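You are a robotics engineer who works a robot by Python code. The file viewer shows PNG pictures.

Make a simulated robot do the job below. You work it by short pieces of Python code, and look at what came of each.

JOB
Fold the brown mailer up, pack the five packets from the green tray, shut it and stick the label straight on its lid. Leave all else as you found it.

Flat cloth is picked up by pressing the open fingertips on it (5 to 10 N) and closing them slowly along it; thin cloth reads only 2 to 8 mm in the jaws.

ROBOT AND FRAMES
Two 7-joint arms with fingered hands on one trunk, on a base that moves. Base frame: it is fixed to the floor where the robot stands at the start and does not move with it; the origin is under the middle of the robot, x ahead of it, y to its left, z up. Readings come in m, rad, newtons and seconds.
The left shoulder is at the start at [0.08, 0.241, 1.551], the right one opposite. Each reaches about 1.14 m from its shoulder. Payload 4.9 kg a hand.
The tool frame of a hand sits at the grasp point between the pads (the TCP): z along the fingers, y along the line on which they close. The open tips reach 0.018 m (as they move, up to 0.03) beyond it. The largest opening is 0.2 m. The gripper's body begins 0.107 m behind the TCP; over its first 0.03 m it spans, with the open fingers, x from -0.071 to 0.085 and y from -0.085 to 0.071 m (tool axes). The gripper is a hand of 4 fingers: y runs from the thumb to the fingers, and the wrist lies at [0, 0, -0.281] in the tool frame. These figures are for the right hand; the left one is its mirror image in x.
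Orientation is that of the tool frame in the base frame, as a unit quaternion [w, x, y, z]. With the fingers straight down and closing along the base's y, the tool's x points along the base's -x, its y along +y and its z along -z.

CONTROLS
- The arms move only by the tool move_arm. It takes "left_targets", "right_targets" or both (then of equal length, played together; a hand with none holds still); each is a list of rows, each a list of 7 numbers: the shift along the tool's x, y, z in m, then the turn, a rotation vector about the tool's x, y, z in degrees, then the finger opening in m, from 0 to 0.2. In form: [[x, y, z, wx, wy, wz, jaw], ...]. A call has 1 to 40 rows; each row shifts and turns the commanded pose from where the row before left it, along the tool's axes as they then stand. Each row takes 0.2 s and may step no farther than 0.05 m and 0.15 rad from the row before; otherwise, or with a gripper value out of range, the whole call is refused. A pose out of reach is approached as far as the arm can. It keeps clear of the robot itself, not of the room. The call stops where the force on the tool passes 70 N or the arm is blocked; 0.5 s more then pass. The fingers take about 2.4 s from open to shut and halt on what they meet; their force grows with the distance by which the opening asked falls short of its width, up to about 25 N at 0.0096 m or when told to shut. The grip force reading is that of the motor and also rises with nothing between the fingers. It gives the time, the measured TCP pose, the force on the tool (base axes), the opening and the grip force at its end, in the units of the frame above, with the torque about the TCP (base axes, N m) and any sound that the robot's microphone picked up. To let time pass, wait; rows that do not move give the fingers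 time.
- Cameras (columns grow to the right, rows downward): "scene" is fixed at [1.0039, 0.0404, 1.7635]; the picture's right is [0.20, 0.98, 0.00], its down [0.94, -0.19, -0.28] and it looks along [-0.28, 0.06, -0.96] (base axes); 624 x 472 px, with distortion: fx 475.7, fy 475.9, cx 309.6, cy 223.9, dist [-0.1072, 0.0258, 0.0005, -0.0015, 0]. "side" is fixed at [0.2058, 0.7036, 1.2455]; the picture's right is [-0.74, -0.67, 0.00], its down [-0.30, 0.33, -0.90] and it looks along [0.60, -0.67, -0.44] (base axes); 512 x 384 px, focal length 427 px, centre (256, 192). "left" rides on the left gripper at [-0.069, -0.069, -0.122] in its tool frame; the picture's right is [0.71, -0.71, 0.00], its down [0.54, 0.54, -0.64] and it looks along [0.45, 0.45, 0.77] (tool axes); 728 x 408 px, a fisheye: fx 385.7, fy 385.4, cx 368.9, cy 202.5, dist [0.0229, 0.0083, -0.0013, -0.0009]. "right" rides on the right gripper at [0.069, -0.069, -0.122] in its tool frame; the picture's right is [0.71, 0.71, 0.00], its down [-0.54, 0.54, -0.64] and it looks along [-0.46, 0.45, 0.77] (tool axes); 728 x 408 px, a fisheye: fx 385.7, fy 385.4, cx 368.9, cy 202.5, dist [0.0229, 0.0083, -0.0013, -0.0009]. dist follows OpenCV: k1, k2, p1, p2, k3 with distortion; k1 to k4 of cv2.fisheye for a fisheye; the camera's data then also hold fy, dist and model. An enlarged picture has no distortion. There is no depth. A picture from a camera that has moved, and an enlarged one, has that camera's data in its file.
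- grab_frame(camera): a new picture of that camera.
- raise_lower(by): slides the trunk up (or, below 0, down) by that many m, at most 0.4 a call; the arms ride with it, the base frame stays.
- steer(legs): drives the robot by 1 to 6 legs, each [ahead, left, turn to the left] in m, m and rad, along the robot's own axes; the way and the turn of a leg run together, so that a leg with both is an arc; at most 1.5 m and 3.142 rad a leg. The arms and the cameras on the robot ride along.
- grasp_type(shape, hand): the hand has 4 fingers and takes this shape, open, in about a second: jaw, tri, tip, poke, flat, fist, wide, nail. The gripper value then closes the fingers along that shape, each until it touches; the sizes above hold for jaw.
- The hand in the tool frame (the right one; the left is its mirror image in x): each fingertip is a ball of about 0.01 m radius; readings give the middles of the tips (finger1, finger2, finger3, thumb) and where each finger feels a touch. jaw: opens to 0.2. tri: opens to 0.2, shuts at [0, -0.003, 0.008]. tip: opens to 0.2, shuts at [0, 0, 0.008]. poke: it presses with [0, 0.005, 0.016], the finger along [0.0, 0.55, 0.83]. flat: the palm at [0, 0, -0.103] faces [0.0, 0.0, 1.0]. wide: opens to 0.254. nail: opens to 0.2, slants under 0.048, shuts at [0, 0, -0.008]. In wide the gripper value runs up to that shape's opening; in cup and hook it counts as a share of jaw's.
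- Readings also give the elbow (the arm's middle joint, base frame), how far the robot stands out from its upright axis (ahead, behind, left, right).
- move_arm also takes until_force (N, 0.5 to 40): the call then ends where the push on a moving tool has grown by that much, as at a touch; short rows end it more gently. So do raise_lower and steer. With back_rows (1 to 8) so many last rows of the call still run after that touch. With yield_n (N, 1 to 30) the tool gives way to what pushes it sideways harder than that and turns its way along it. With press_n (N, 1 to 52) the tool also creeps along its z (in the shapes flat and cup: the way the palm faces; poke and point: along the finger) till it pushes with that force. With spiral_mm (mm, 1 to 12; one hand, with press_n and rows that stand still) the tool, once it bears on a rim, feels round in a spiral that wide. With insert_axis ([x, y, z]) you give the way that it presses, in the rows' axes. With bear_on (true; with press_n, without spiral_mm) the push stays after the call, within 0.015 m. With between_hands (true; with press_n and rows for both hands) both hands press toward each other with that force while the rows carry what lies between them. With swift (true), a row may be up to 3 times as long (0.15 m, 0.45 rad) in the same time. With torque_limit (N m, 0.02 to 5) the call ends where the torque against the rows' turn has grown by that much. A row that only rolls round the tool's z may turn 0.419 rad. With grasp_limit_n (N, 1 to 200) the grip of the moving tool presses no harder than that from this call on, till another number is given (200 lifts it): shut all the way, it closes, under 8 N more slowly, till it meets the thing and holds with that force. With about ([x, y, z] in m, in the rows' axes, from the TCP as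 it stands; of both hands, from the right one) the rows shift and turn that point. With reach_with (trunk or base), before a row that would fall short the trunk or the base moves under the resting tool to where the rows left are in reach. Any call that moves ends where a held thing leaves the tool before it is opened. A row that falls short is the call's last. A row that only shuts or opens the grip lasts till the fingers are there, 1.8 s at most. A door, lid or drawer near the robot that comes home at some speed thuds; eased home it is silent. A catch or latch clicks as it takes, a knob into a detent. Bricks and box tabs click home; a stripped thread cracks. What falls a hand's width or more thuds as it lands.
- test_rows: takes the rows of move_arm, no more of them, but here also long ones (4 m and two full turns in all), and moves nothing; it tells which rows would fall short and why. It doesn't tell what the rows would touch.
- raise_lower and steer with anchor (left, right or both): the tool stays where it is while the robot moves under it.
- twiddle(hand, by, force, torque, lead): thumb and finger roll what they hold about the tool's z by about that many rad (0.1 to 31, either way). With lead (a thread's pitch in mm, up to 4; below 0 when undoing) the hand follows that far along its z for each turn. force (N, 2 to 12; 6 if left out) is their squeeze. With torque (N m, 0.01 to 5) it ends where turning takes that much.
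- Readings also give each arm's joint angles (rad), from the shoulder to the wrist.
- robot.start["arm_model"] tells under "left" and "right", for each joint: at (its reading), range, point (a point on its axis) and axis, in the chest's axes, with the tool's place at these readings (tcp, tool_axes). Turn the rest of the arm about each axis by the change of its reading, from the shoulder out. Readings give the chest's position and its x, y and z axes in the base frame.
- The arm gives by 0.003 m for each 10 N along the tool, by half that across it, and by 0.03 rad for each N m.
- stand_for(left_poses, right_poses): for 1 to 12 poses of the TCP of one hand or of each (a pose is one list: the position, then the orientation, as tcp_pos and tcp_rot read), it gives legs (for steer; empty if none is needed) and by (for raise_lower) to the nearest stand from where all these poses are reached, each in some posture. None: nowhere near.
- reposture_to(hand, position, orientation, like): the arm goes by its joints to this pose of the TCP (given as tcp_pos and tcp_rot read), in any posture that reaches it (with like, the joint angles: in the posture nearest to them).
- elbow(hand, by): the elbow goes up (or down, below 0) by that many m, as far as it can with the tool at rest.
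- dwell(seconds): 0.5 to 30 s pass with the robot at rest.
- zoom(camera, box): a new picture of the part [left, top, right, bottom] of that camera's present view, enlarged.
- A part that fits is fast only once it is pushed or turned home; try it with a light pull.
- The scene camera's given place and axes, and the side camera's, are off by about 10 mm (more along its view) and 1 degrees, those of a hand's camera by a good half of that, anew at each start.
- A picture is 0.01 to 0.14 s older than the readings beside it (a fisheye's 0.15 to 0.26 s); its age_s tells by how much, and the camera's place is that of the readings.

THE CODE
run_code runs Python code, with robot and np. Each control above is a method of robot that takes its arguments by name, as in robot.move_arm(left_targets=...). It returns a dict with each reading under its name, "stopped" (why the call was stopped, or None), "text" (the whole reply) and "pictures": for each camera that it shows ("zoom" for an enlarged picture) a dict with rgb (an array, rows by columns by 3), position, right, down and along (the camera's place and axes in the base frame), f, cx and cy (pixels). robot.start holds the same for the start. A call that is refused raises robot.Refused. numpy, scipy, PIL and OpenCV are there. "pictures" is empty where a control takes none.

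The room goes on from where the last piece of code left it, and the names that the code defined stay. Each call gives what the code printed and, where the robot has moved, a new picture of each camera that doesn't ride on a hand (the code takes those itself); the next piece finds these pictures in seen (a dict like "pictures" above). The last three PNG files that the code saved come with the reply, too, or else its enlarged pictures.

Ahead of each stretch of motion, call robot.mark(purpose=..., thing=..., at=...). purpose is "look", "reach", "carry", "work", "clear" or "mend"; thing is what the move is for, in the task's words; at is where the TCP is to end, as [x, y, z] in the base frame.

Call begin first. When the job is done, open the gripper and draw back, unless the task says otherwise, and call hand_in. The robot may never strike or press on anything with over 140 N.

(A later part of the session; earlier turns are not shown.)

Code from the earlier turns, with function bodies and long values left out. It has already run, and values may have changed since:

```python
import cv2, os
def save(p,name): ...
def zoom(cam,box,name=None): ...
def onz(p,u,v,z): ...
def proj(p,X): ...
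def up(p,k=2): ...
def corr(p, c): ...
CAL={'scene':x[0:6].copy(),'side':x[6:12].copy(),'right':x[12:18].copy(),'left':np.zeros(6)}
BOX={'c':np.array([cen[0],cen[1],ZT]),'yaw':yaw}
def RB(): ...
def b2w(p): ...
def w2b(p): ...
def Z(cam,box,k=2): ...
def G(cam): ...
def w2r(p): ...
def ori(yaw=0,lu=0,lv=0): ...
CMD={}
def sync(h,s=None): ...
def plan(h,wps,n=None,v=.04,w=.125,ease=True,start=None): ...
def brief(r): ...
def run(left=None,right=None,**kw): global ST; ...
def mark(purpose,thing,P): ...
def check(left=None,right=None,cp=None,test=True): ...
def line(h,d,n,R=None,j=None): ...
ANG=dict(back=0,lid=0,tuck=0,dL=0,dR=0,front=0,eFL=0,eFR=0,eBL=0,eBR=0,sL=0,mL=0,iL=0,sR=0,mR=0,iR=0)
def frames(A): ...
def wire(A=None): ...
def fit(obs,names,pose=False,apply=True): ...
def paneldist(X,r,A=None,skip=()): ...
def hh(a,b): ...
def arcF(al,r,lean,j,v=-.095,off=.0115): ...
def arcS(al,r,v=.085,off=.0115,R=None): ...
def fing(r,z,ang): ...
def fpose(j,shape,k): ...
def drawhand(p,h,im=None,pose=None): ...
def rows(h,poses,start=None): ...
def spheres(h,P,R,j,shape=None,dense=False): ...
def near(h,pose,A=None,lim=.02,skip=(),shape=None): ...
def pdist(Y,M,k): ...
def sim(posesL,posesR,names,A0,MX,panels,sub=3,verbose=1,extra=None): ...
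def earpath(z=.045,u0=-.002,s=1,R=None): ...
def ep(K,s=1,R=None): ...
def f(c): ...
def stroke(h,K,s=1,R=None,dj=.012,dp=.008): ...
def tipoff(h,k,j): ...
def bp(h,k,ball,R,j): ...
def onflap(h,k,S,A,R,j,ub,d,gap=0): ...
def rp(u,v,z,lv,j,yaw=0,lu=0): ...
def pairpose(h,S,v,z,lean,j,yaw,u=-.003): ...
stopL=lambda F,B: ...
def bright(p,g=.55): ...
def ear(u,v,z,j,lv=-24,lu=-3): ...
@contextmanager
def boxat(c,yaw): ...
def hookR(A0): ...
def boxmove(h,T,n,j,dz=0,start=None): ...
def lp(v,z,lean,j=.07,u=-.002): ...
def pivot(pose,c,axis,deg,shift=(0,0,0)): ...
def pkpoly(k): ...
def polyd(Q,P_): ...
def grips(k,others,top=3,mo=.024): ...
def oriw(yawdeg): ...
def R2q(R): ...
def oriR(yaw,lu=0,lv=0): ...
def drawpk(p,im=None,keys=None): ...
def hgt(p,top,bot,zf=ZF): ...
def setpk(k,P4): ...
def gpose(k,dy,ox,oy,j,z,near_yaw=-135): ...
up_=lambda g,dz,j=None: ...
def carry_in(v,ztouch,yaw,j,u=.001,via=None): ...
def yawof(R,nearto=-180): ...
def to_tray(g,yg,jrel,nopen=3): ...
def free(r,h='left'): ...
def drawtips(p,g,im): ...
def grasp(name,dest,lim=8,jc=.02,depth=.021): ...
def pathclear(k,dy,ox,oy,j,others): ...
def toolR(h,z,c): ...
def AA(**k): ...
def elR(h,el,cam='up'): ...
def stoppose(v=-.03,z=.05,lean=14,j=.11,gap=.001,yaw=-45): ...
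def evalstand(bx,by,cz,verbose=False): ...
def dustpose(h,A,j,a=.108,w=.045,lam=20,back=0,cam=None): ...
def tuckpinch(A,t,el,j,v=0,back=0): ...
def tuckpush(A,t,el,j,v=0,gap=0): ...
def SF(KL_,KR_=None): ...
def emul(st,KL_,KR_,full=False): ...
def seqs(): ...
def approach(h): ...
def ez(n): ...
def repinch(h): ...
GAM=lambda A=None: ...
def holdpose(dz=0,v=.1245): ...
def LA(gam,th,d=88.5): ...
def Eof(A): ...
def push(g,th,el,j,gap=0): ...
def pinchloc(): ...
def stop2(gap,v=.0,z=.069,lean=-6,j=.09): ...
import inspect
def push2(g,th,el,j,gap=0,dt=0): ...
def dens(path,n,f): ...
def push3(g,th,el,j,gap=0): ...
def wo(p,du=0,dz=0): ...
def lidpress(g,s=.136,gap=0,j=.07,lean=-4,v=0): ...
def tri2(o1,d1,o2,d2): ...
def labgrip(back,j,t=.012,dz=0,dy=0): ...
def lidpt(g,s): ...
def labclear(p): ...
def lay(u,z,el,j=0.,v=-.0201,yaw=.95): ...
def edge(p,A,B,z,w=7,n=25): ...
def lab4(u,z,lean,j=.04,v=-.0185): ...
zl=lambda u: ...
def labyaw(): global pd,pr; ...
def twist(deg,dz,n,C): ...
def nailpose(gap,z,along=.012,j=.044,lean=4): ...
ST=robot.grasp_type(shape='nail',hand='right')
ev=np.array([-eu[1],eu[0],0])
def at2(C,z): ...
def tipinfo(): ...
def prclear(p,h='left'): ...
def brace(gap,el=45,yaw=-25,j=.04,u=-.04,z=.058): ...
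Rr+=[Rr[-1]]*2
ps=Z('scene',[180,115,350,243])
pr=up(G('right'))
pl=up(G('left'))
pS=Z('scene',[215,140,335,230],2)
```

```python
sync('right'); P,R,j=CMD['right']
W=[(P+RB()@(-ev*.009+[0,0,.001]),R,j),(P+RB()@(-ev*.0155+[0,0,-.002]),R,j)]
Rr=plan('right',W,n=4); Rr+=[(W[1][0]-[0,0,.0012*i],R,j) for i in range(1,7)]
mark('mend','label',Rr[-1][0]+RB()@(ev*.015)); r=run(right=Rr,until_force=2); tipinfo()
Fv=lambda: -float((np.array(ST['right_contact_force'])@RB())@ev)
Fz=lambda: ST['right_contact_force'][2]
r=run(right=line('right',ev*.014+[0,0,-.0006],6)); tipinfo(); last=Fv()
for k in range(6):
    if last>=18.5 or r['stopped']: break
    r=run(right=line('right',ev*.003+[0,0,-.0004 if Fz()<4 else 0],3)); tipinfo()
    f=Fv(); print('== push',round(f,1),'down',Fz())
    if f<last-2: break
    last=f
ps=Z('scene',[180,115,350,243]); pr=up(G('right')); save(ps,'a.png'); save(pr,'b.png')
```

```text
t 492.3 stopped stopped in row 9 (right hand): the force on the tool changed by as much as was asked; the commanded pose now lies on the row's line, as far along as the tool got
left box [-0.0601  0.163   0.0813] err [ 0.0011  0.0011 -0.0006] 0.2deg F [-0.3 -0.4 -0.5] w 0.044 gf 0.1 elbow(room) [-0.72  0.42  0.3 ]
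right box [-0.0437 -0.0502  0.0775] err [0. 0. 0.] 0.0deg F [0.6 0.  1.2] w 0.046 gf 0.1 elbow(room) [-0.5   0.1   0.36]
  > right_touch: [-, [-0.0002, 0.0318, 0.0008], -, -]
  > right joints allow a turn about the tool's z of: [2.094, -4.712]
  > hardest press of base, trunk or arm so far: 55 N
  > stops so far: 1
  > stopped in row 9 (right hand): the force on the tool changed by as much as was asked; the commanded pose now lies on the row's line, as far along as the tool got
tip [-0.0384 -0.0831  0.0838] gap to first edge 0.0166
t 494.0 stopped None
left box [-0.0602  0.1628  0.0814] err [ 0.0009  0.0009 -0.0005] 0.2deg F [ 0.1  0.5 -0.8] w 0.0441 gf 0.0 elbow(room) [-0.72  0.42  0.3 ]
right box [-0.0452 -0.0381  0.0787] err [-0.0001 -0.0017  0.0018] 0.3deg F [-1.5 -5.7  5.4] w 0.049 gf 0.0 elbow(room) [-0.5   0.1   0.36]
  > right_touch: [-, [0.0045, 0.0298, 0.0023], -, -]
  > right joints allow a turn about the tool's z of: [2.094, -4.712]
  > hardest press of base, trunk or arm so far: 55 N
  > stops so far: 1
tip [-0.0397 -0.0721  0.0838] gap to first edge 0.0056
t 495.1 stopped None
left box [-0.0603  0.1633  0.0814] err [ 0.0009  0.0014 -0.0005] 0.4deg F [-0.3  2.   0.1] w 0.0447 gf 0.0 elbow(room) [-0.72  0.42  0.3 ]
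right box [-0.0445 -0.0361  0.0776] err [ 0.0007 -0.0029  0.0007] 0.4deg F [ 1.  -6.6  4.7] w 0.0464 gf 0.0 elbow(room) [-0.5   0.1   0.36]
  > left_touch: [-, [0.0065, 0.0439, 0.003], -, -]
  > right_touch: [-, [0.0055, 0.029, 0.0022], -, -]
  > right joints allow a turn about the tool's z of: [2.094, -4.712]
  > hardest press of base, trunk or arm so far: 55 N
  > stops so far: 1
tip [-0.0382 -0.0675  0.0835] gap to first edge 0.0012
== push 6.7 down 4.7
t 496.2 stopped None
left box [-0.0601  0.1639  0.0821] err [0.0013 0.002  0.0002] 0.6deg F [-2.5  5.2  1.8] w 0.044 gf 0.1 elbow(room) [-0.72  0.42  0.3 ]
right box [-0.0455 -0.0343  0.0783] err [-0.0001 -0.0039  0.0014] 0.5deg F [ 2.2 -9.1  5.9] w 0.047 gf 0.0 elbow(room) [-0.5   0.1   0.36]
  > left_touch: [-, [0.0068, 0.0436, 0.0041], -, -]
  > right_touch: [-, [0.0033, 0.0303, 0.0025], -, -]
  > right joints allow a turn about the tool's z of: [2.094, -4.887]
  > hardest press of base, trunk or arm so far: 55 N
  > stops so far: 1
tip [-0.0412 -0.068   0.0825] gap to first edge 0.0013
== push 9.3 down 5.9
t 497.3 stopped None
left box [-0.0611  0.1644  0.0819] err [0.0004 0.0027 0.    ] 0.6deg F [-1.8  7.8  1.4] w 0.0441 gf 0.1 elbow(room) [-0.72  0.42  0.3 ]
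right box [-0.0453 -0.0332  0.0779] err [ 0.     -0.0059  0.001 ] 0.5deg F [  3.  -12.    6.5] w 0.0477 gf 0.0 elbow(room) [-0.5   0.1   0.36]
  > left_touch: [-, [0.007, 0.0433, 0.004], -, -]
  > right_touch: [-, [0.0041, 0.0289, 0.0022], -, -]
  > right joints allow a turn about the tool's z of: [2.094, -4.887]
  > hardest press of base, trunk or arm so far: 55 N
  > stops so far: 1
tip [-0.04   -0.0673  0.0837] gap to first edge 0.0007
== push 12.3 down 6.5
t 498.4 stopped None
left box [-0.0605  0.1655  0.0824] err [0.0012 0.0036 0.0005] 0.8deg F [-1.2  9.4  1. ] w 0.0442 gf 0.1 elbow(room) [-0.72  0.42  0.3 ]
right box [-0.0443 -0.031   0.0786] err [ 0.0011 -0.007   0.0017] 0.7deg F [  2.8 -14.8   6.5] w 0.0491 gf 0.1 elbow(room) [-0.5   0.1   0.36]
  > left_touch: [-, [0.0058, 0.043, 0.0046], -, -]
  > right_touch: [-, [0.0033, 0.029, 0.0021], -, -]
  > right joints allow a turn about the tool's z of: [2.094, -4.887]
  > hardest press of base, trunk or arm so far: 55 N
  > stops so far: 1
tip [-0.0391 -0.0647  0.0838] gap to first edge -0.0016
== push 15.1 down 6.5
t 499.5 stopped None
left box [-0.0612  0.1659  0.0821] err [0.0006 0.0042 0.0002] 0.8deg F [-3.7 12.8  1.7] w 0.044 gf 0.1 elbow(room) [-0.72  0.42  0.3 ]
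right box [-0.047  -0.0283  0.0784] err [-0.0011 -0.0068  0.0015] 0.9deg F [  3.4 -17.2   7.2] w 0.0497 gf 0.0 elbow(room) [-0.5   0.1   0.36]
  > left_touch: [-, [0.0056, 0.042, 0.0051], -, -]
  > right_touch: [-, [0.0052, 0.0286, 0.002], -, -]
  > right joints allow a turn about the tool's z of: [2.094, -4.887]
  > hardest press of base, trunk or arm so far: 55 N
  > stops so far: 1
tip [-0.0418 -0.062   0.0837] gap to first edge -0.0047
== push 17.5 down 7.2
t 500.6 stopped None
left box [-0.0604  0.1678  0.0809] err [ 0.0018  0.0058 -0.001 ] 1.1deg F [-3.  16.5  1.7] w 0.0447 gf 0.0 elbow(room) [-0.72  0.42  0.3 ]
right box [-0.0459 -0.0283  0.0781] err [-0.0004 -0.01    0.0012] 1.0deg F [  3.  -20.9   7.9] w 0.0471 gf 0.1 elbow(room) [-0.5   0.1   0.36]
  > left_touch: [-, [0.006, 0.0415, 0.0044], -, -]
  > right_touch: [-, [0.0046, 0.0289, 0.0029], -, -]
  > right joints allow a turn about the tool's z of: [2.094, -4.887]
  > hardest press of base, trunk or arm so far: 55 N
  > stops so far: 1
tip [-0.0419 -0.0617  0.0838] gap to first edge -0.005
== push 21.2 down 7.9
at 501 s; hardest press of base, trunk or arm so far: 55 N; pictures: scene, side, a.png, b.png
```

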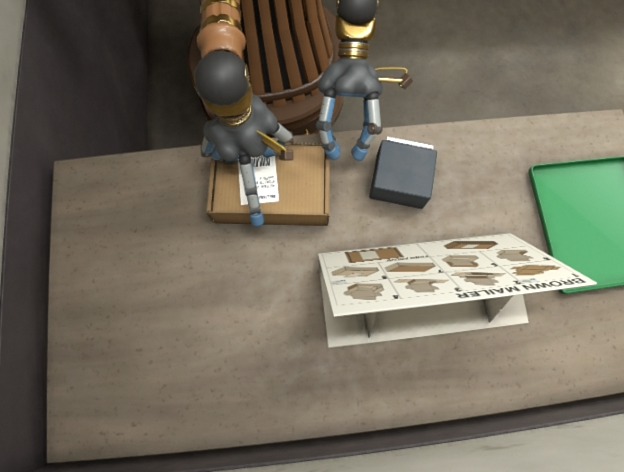

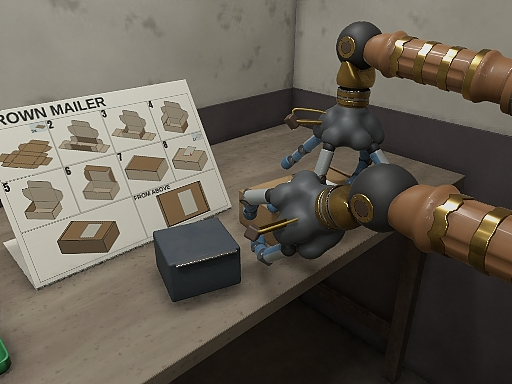

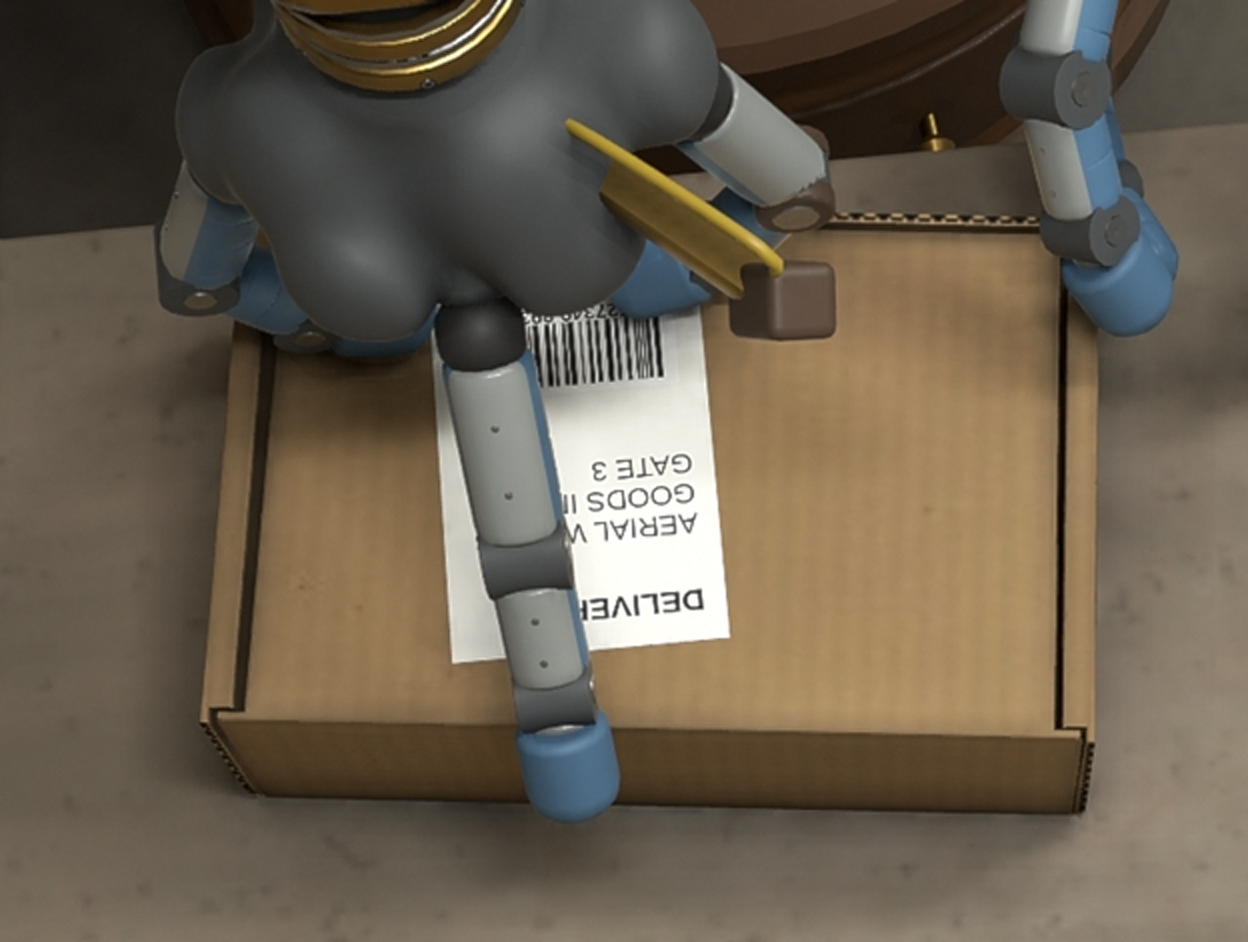

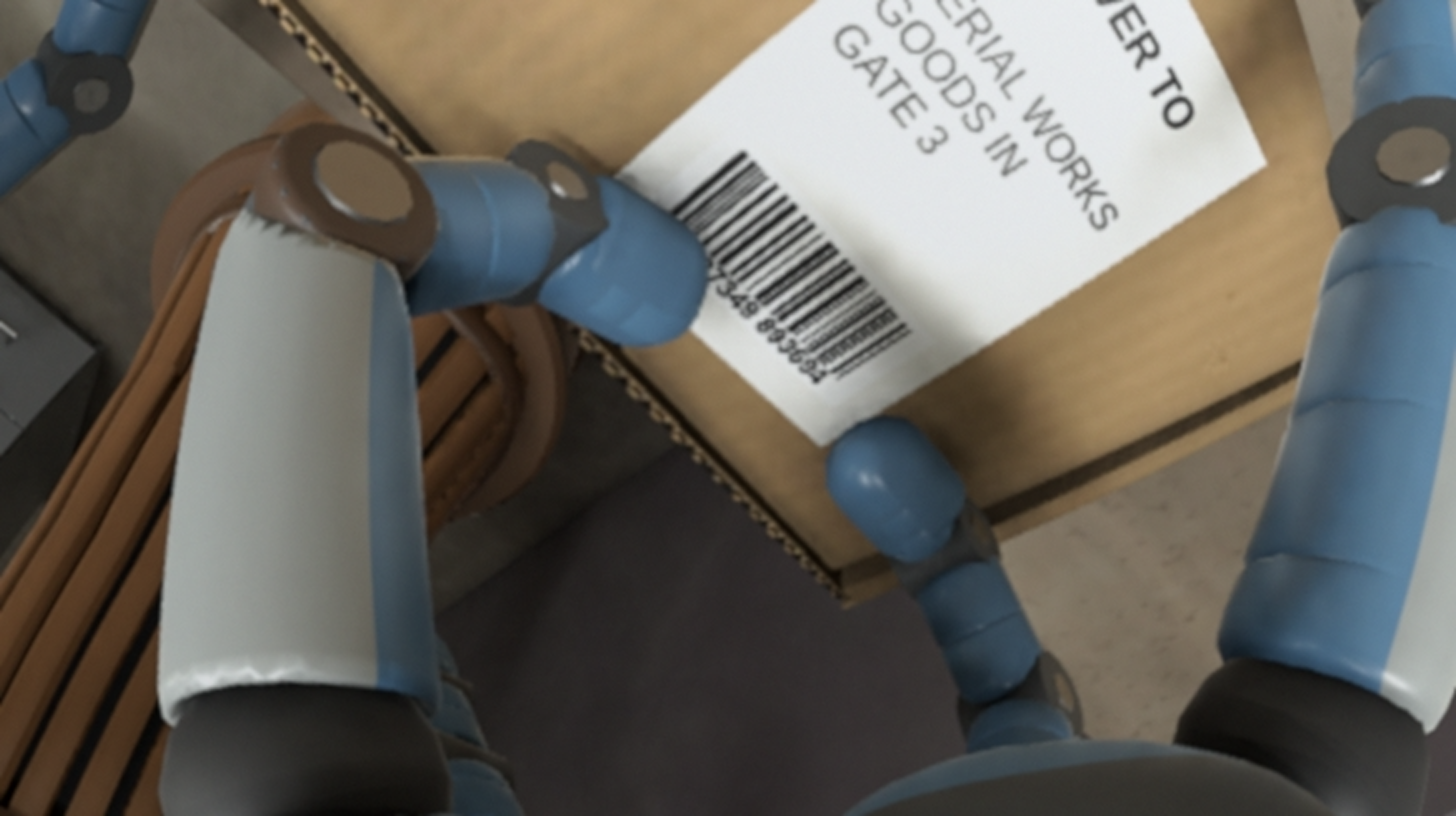

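```python
mark('mend','label',CMD['right'][0]+[0,0,.005])
for k in range(7):
    Rr=line('right',-ev*(.002 if k<3 else 0)+[0,0,.0008 if k<3 else .0006],1)*3
    r=robot.move_arm(right_targets=rows('right',Rr)); ST=r; CMD['right']=list(Rr[-1])
    F=np.array(r['right_mean force'])@RB(); print(k,np.round(F,1),r.get('right_touch'),end=' '); tipinfo()
    if -F@ev<4: break
ps=Z('scene',[180,115,350,243]); pr=up(G('right')); pl=up(G('left')); save(ps,'a.png'); save(pr,'b.png'); save(pl,'c.png'); brief(ST)
```

```text
0 [  2.8 -19.4   5. ] [None, [0.0047, 0.0281, 0.0021], None, None] tip [-0.0408 -0.0604  0.0847] gap to first edge -0.0062
1 [  3.9 -18.2   2.8] [None, [0.0056, 0.0261, 0.0007], None, None] tip [-0.042  -0.0608  0.0841] gap to first edge -0.0059
2 [  4.  -16.2  -0.3] [None, [0.0061, 0.0239, 0.0008], None, None] tip [-0.0432 -0.0618  0.085 ] gap to first edge -0.005
3 [  3.9 -15.5  -0.6] [None, [0.0049, 0.0246, 0.0021], None, None] tip [-0.0403 -0.0629  0.0844] gap to first edge -0.0036
4 [  3.5 -15.1  -0.1] [None, [0.0049, 0.027, 0.0005], None, None] tip [-0.0406 -0.0638  0.0838] gap to first edge -0.0028
5 [  3.7 -14.6  -0.4] [None, [0.0054, 0.0263, 0.0014], None, None] tip [-0.0405 -0.0628  0.0847] gap to first edge -0.0038
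6 [-0.3  0.  -0.1] None tip [-0.0423 -0.0561  0.0874] gap to first edge -0.0106
t 507.2 stopped None
left box [-0.0606  0.1623  0.0822] err [0.0004 0.0005 0.0003] 0.4deg F [ 0.5 -0.2  0. ] w 0.0443 gf 0.0 elbow(room) [-0.72  0.42  0.3 ]
right box [-0.0471 -0.0256  0.0806] err [-0.0005 -0.0011 -0.0011] 0.2deg F [-0.8 -0.6 -0.1] w 0.0463 gf 0.0 elbow(room) [-0.5   0.1   0.36]
  > left_mean force: [0.08, 0.79, 0.25]
  > right_mean force: [-0.26, 0.08, -0.06]
  > right joints allow a turn about the tool's z of: [2.094, -4.887]
  > hardest press of base, trunk or arm so far: 55 N
  > stops so far: 1
at 507 s; hardest press of base, trunk or arm so far: 55 N; pictures: scene, side, a.png, b.png, c.png
```

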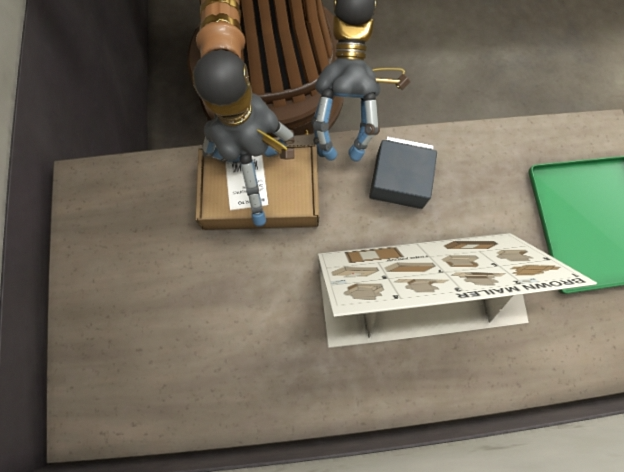

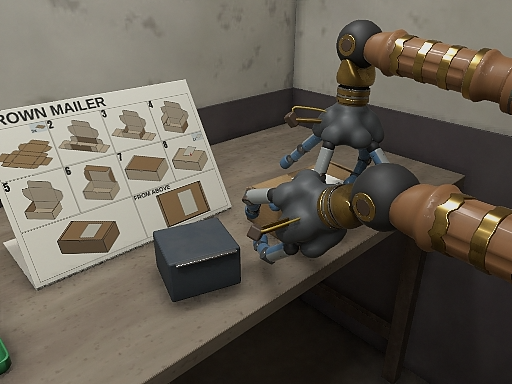

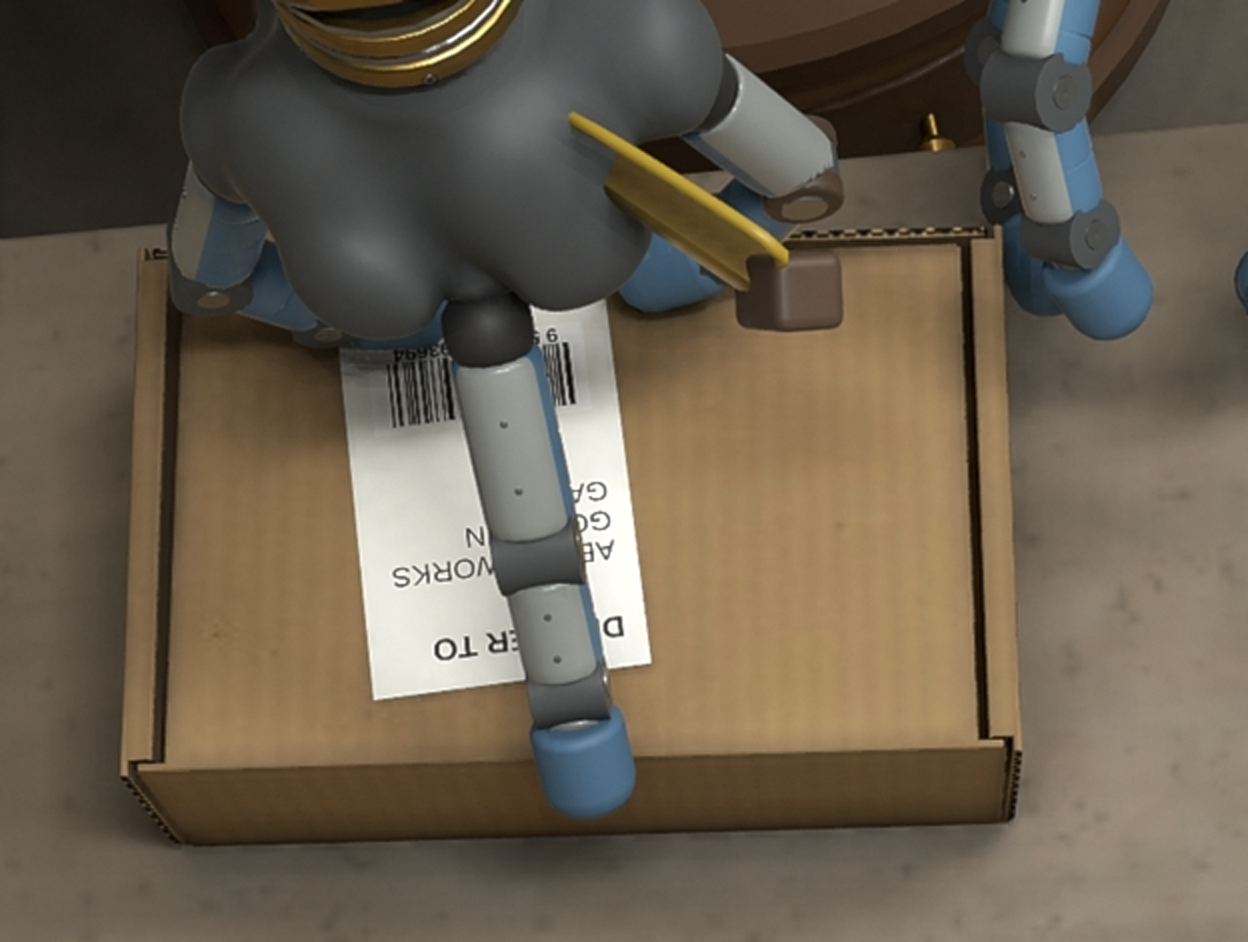

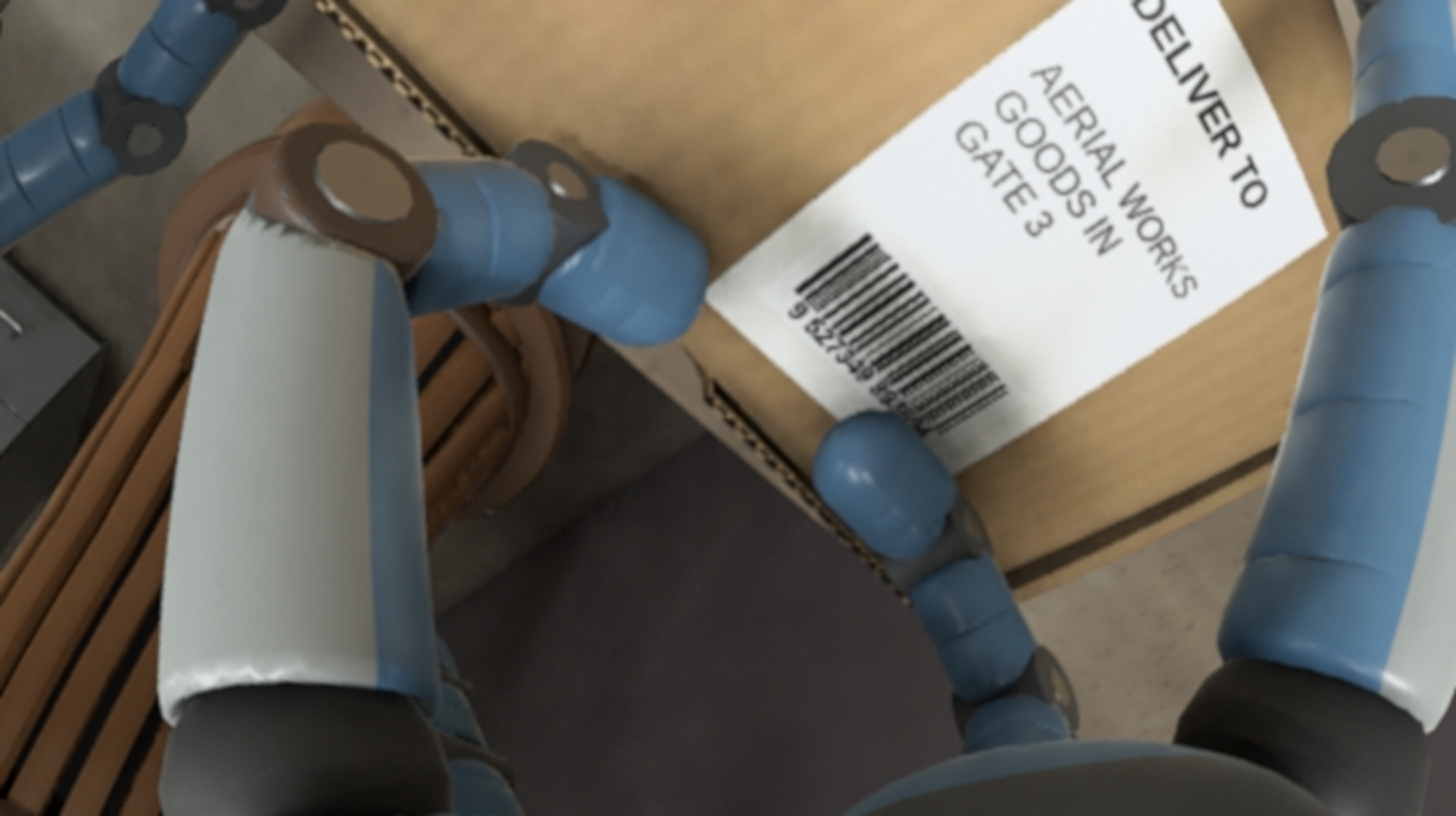

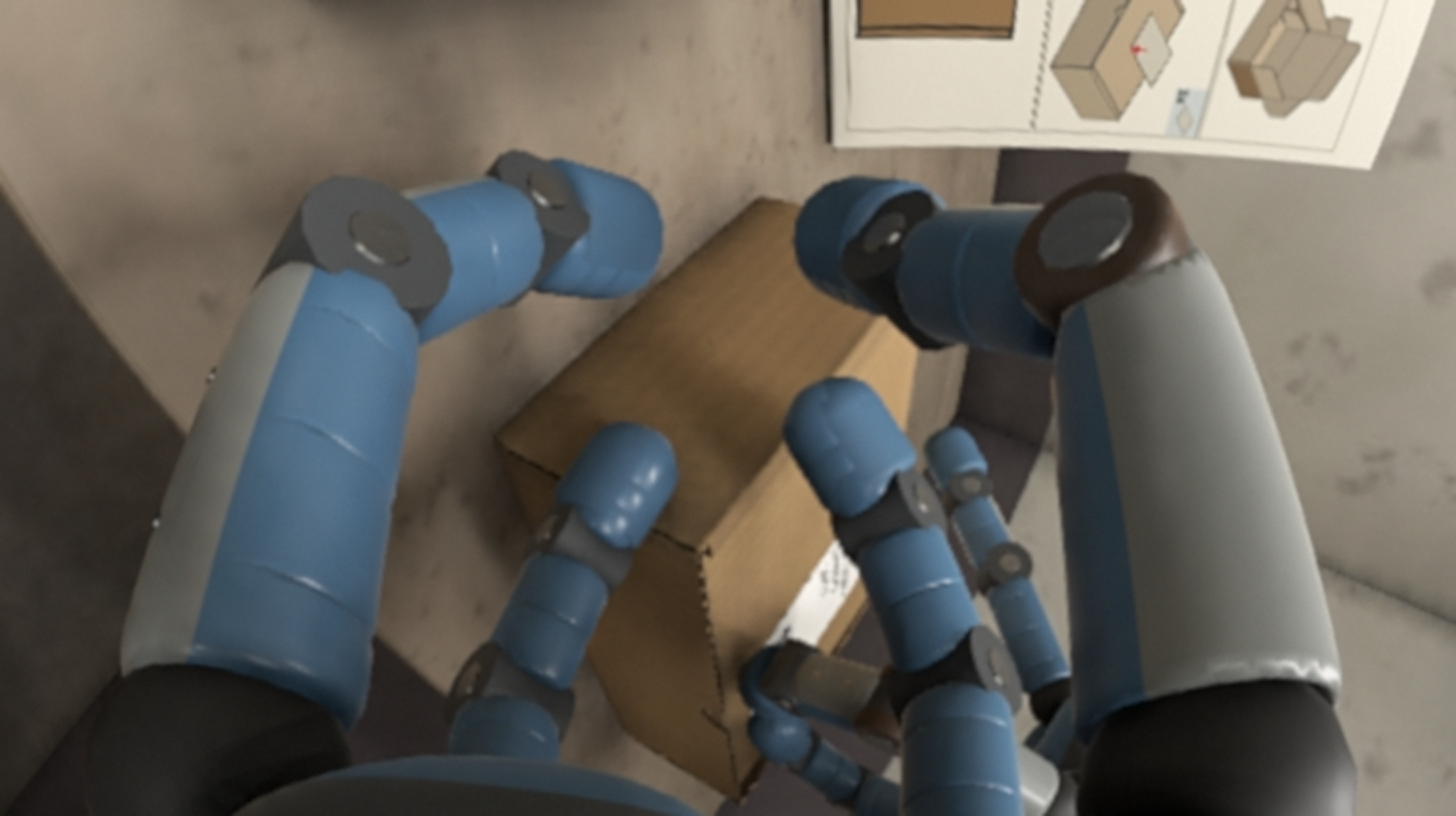

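```python
obs=[(ps,'lid',.301,.11,960,247),(ps,'base',.076,-.12,181,838),(ps,'base',.076,.12,1009,813),(ps,'lid',.151,.11,979,742),(ps,'lid',.151,-.11,165,764),(ps,'front',-.151,.118,986,236),(ps,'front',-.151,-.118,153,258)]
fit(obs,[],pose=True)
print('lid back',edge(ps,(660,756),(970,748),.078,w=5),edge(ps,(175,769),(510,760),.078,w=5),'lid left',edge(ps,(961,260),(979,730),lambda s:.074+.004*s,w=4))
print('label left',edge(ps,(608,320),(650,650),lambda s:.0748+.0026*s),'right',edge(ps,(342,365),(373,690),lambda s:.075+.0025*s,w=5))
print('far corners',w2b(onz(ps,652,663,.78+.0776)),w2b(onz(ps,374,700,.78+.0776))); tipinfo(); print(w2r(BOX['c']))
```

```text
{} pose [  7.5 -15.8   2.1] res [-1. -3.  4.  1. -2.  3. -4.  0.  2.  0.  1. -0.  0. -1.]
lid back (array([0.0768, 0.0664, 0.078 ]), 0.02) (array([ 0.0769, -0.0617,  0.078 ]), -0.01) lid left (array([0.0027, 0.1104, 0.076 ]), 0.21)
label left (array([-0.0027,  0.016 ,  0.0761]), 6.56) right (array([ 0.0078, -0.0595,  0.0762]), 6.45)
far corners [0.0502 0.0223 0.0776] [ 0.0586 -0.0535  0.0776]
tip [-0.0545 -0.0403  0.0874] gap to first edge -0.0278
[-0.0238  0.1336  0.    ]
at 507 s; hardest press of base, trunk or arm so far: 55 N; pictures: none, as the robot has not moved
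```

```python
pS=Z('scene',[205,140,305,215],2); save(pS,'a.png')
def edgeb(p,A,B,w=9,zf=lambda u:.0761+.027*u,n=25):
    a=proj(p,b2w([A[0],A[1],zf(A[0])]))[0]; b=proj(p,b2w([B[0],B[1],zf(B[0])]))[0]
    return edge(p,a,b,lambda s:zf(A[0]+(B[0]-A[0])*s),w=w,n=n)
vl=lambda u:.016+(u+.0027)*np.tan(np.radians(6.5)); vr=lambda u:-.0595+(u-.0078)*np.tan(np.radians(6.5))
for a,b in[(-.045,-.025),(-.02,.01),(.015,.046),(-.045,.046)]: print('left',a,b,edgeb(pS,(a,vl(a)),(b,vl(b))))
for a,b in[(-.032,-.016),(-.012,.02),(.025,.055),(-.032,.055)]: print('right',a,b,edgeb(pS,(a,vr(a)),(b,vr(b))))
print('far',edgeb(pS,(.0582,-.05),(.0545,-.016)),edgeb(pS,(.0512,.013),(.0504,.02)))
pR=corr(zoom('right',[330,0,700,260]),CAL['right']); save(pR,'b.png')
```

```text
left -0.045 -0.025 (array([-0.0349,  0.0122,  0.0752]), 6.53)
left -0.02 0.01 (array([-0.0049,  0.0156,  0.076 ]), 6.59)
left 0.015 0.046 (array([0.0306, 0.0197, 0.0769]), 6.51)
left -0.045 0.046 (array([0.001 , 0.0163, 0.0761]), 6.54)
right -0.032 -0.016 (array([-0.024 , -0.0631,  0.0755]), 6.37)
right -0.012 0.02 (array([ 0.0041, -0.0599,  0.0762]), 6.43)
right 0.025 0.055 (array([ 0.0401, -0.0558,  0.0772]), 6.44)
right -0.032 0.055 (array([ 0.0119, -0.059 ,  0.0764]), 6.46)
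far (array([ 0.0565, -0.033 ,  0.0776]), 6.44) (array([0.0509, 0.0165, 0.0775]), 6.53)
at 507 s; hardest press of base, trunk or arm so far: 55 N; pictures: a.png, b.png
```

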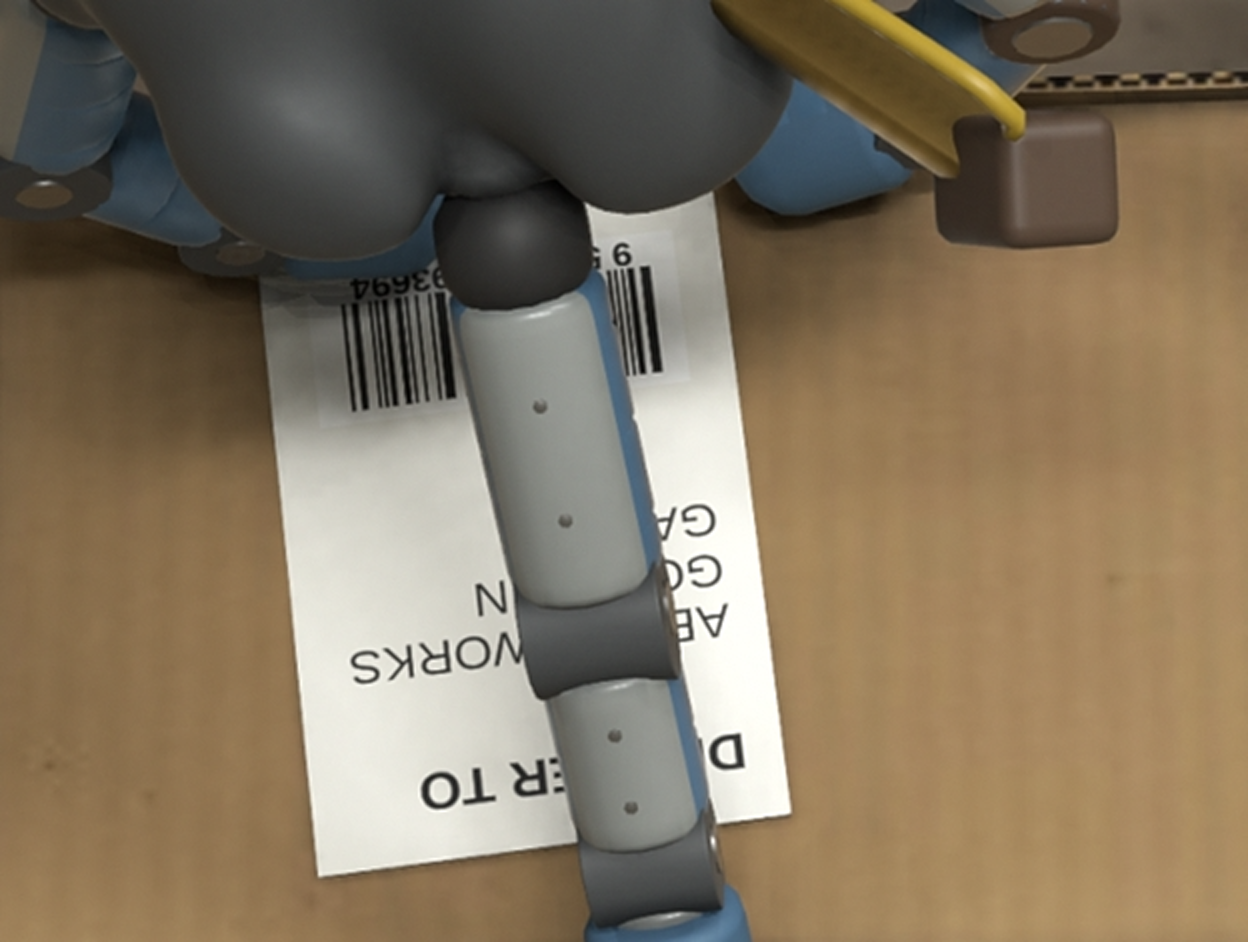

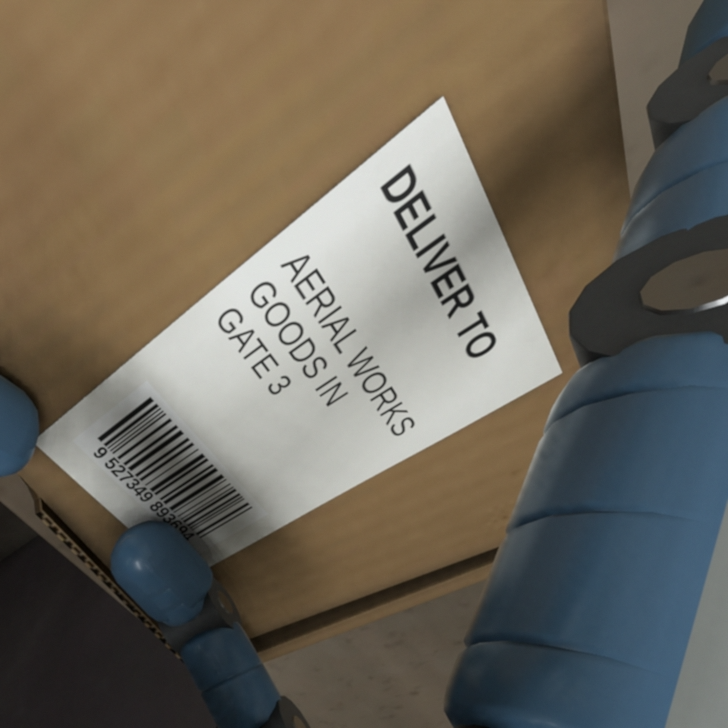

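```python
def sk(FR,FL,NLp,NRp,B1,B2,BL):
    w=lambda q,z:onz(ps,q[0],q[1],.78+z)[:2]
    b1,b2=w(B1,.078),w(B2,.078); e=(b2-b1)/np.linalg.norm(b2-b1); n=np.array([e[1],-e[0]]); o=w(BL,.078)
    f=lambda q,z:np.array([(w(q,z)-o)@n,(w(q,z)-o)@e])
    fr,fl,nl,nr=f(FR,.0776),f(FL,.0776),f(NLp,.075),f(NRp,.0752)
    print('far %.2f left %.2f right %.2f'%(-np.degrees(np.arctan2((fl-fr)[0],(fl-fr)[1])),np.degrees(np.arctan2((fl-nl)[1],(fl-nl)[0])),np.degrees(np.arctan2((fr-nr)[1],(fr-nr)[0]))),fl,fr)
sk((411,666),(688,636),(653,308),(386,355),(180,727),(1040,727),(1015,720))
sk((453,663),(730,638),(702,318),(433,345),(218,722),(1078,737),(1057,729))
sk((374,700),(652,663),(606,300),(340,355),(140,770),(1003,747),(979,742))
```

```text
far 6.52 left 6.95 right 6.88 [-0.0242 -0.0895] [-0.0155 -0.1651]
far 6.48 left 6.77 right 6.78 [-0.0245 -0.0899] [-0.016  -0.1653]
far 6.39 left 6.61 right 6.43 [-0.0251 -0.0887] [-0.0166 -0.1645]
at 507 s; hardest press of base, trunk or arm so far: 55 N; pictures: none, as the robot has not moved
```

```python
print(ST['left_fingertips'])
LY=6.45; eu=np.array([np.cos(np.radians(LY)),np.sin(np.radians(LY)),0]); ev=np.array([-eu[1],eu[0],0]); NR=np.array([.0586,-.0535,.0746])-eu*.113
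sync('right'); sync('left'); P,R0,j=CMD['right']; t2=np.array([0,.0312,-.008]); R=ori(-180+LY-2,0,-4)
C=NR+eu*.011-ev*.0135
Rr=plan('right',[(P+RB()@np.array([0,-.008,.004]),R0,j),at2(C,.0895)],n=7)
pb1=brace(.006,32,-3,.045,u=-.064,z=.058); L=plan('left',[pb1],n=7)
print(w2b(CMD['left'][0]),w2b(pb1[0]),near('left',pb1,ANG,.012),[near('right',p,ANG,.003) for p in Rr]); check(left=L,right=Rr,test=False)
```

```text
[[-0.032, 0.0, 0.0082], [0.007, 0.0382, 0.0099], [0.0313, -0.0002, 0.0076], [0.0001, -0.0322, 0.0082]]
[-0.0648  0.1786  0.0822] [-0.0574  0.1632  0.0817] {'front': (0.007, 'f2d1'), 'eFL': (0.007, 'f2d1'), 'sL': (0.003, 'f2d1'), 'mL': (0.01, 'f2dip'), 'iL': (0.011, 'f2d1')} [{}, {}, {}, {}, {}, {}, {}]
rows 7 {('left', 'printer'): (-0.003, 0), 'hands': (0.038, 0)}
  q end {'left': array([-0.3 , -0.1 , -0.03,  1.6 , -0.17, -0.49, -2.16]), 'right': array([-0.15,  0.31,  0.05,  1.42,  0.05, -1.71,  1.79])}
at 507 s; hardest press of base, trunk or arm so far: 55 N; pictures: none, as the robot has not moved
```

```python
pb1=brace(.014,32,-3,.045,u=-.061,z=.058); L=plan('left',[pb1],n=7)
mark('mend','label',at2(C,.0835)[0]); r=run(left=L,right=Rr); print(ST['left_fingertips'])
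sync('right'); r=run(right=line('right',[0,0,-.009],7),until_force=1.8); tipinfo()
def skew(name=None):
    p=Z('scene',[180,115,350,243]); g=p['rgb'].astype(float)
    wh=(g.min(2)>200)&(g.max(2)-g.min(2)<30); n,lab,st,_=cv2.connectedComponentsWithStats(wh.astype(np.uint8)); k=1+np.argmax(st[1:,4]); m=lab==k
    ks=[i for i in range(1,n) if st[i,4]>3000 and st[i,1]>230]; m=np.isin(lab,ks)
    ys,xs=np.nonzero(m); x1=lambda y:np.nonzero(m[y])[0].max()
    yb=ys[xs>xs.max()-3].mean(); A=(x1(int(yb)-270),int(yb)-270); B=(x1(int(yb)-15),int(yb)-15)
    l=edge(p,A,B,lambda s:.0755+.002*s,w=6)
    def yb_(x): c=g[int(yb)+45:int(yb)+135,x-4:x+5].sum(2).mean(1); return int(yb)+45+np.argmin(np.gradient(c))
    xa,xb=int(B[0])+40,int(B[0])+290; b=edge(p,(xa,yb_(xa)),(xb,yb_(xb)),.078,w=5)
    xa,xb=int(B[0])-440,int(B[0])-260; b2=edge(p,(xa,yb_(xa)),(xb,yb_(xb)),.078,w=5)
    by=-np.degrees(np.arctan2(b[0][0]-b2[0][0],b[0][1]-b2[0][1]))
    if name: save(p,name)
    return round(l[1]-by,2),l,round(by,2)
print(skew('a.png')); save(up(G('left')),'b.png'); save(up(G('right')),'c.png')
```

```text
t 509.1 stopped None
left box [-0.0533  0.172   0.0809] err [ 0.0013  0.0007 -0.0008] 0.4deg F [ 0.4  0.2 -0.1] w 0.0444 gf 0.1 elbow(room) [-0.71  0.41  0.3 ]
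right box [-0.0439 -0.046   0.085 ] err [-0.0001  0.0008  0.0013] 0.3deg F [ 0.2 -0.3 -0.6] w 0.0443 gf 0.0 elbow(room) [-0.49  0.1   0.36]
  > left joints allow a turn about the tool's z of: [0.873, -6.283]
  > right joints allow a turn about the tool's z of: [2.094, -4.712]
  > hardest press of base, trunk or arm so far: 55 N
  > stops so far: 1
[[-0.032, 0.0, 0.0082], [0.0002, 0.0323, 0.0089], [0.0313, -0.0002, 0.0076], [0.0001, -0.0322, 0.0082]]
t 511.0 stopped stopped in row 7 (right hand): the force on the tool changed by as much as was asked; the commanded pose now lies on the row's line, as far along as the tool got
left box [-0.0534  0.1721  0.0809] err [ 0.0012  0.0008 -0.0008] 0.4deg F [-0.2 -0.8 -0.8] w 0.0444 gf 0.1 elbow(room) [-0.71  0.41  0.3 ]
right box [-0.0429 -0.0461  0.0779] err [0. 0. 0.] 0.0deg F [ 0.8 -0.6  1.2] w 0.0463 gf 0.1 elbow(room) [-0.49  0.09  0.36]
  > right_touch: [-, [0.0003, 0.0318, 0.0016], -, -]
  > right joints allow a turn about the tool's z of: [2.094, -4.712]
  > hardest press of base, trunk or arm so far: 55 N
  > stops so far: 1
  > stopped in row 7 (right hand): the force on the tool changed by as much as was asked; the commanded pose now lies on the row's line, as far along as the tool got
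tip [-0.0409 -0.0786  0.0837] gap to first edge 0.0138
Traceback (most recent call last):
  File "code258", line 17, in <module>
    print(skew('a.png')); save(up(G('left')),'b.png'); save(up(G('right')),'c.png')
          ~~~~^^^^^^^^^
  File "code258", line 9, in skew
    yb=ys[xs>xs.max()-3].mean(); A=(x1(int(yb)-270),int(yb)-270); B=(x1(int(yb)-15),int(yb)-15)
                                    ~~^^^^^^^^^^^^^
  File "code258", line 8, in <lambda>
    ys,xs=np.nonzero(m); x1=lambda y:np.nonzero(m[y])[0].max()
                                     ~~~~~~~~~~~~~~~~~~~~~~~^^
ValueError: zero-size array to reduction operation maximum which has no identity
at 511 s; hardest press of base, trunk or arm so far: 55 N; pictures: scene, side, 821_zoom.png
```

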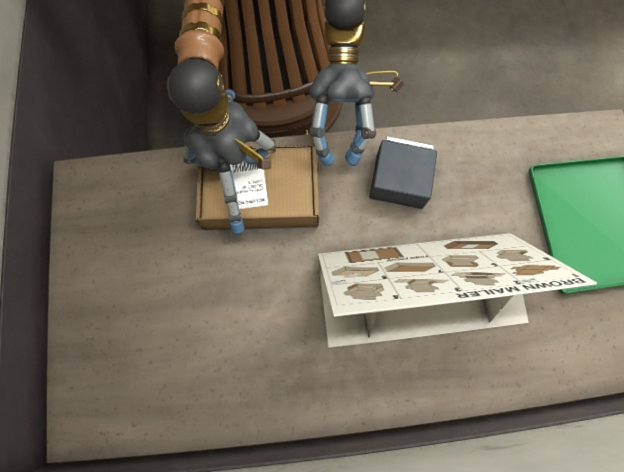

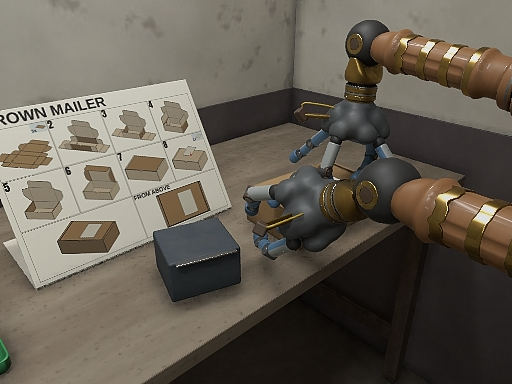

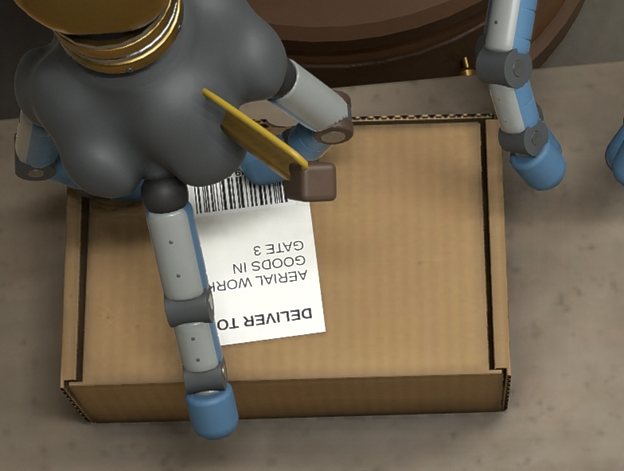

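```python
src=inspect.getsource(skew).replace('-270','-215'); exec(src)
print(skew())
L=line('left',[0,-.011,0],6); Rr=line('right',ev*.011+[0,0,-.0003],6)
mark('mend','label',Rr[-1][0]+RB()@(ev*.02)); r=run(left=L,right=Rr); tipinfo()
def pushstep(d,dz=0,n=3):
    global ST
    Rr=line('right',ev*d+[0,0,dz],n); Rr+=[Rr[-1]]*2
    ST=robot.move_arm(right_targets=rows('right',Rr)); CMD['right']=list(Rr[-1])
    F=np.array(ST['right_mean force'])@RB(); print('t',ST['t'],'F',np.round(F,1),'left',np.round(np.array(ST['left_contact_force'])@RB(),1),'tcp',w2b(ST['right_tcp_pos']),ST['stopped'] or ''); return -F@ev,F[2]
f,fz=pushstep(.006,0,4)
while 3<f<17 and not ST['stopped']:
    f0=f; f,fz=pushstep(min(.005,(19.5-f)*.0009),np.clip((fz-3.5)*.0003,-.0006,.0006),4)
    if f<f0-3: break
print(skew('a.png')); save(up(G('right')),'c.png')
```

```text
(np.float64(7.48), (array([0.0136, 0.0178, 0.0765]), 6.58), np.float64(-0.9))
t 512.6 stopped None
left box [-0.0541  0.1631  0.081 ] err [ 0.0008  0.0028 -0.0007] 0.3deg F [-2.7  4.6  0.4] w 0.044 gf 0.1 elbow(room) [-0.7   0.42  0.3 ]
right box [-0.0437 -0.0363  0.078 ] err [ 0.0002 -0.0012  0.0004] 0.3deg F [-0.8 -3.6  3.2] w 0.0486 gf 0.1 elbow(room) [-0.49  0.1   0.36]
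  > left_touch: [-, [0.0051, 0.0518, -0.0028], -, -]
  > right_touch: [-, [-0.0022, 0.031, 0.0022], -, -]
  > left joints allow a turn about the tool's z of: [0.873, -6.283]
  > right joints allow a turn about the tool's z of: [2.094, -4.887]
  > hardest press of base, trunk or arm so far: 55 N
  > stops so far: 1
tip [-0.0415 -0.0708  0.0826] gap to first edge 0.006
t 514.3 F [  1.6 -12.5   6.4] left [-2.3  9.   0.8] tcp [-0.0449 -0.0346  0.0795] 
t 516.0 F [  2.8 -17.4   3.3] left [-3.1 13.7  0.5] tcp [-0.0446 -0.0309  0.0793] 
(np.float64(6.34), (array([0.014 , 0.0213, 0.0765]), 5.44), np.float64(-0.9))
at 516 s; hardest press of base, trunk or arm so far: 55 N; pictures: scene, side, a.png, c.png
```

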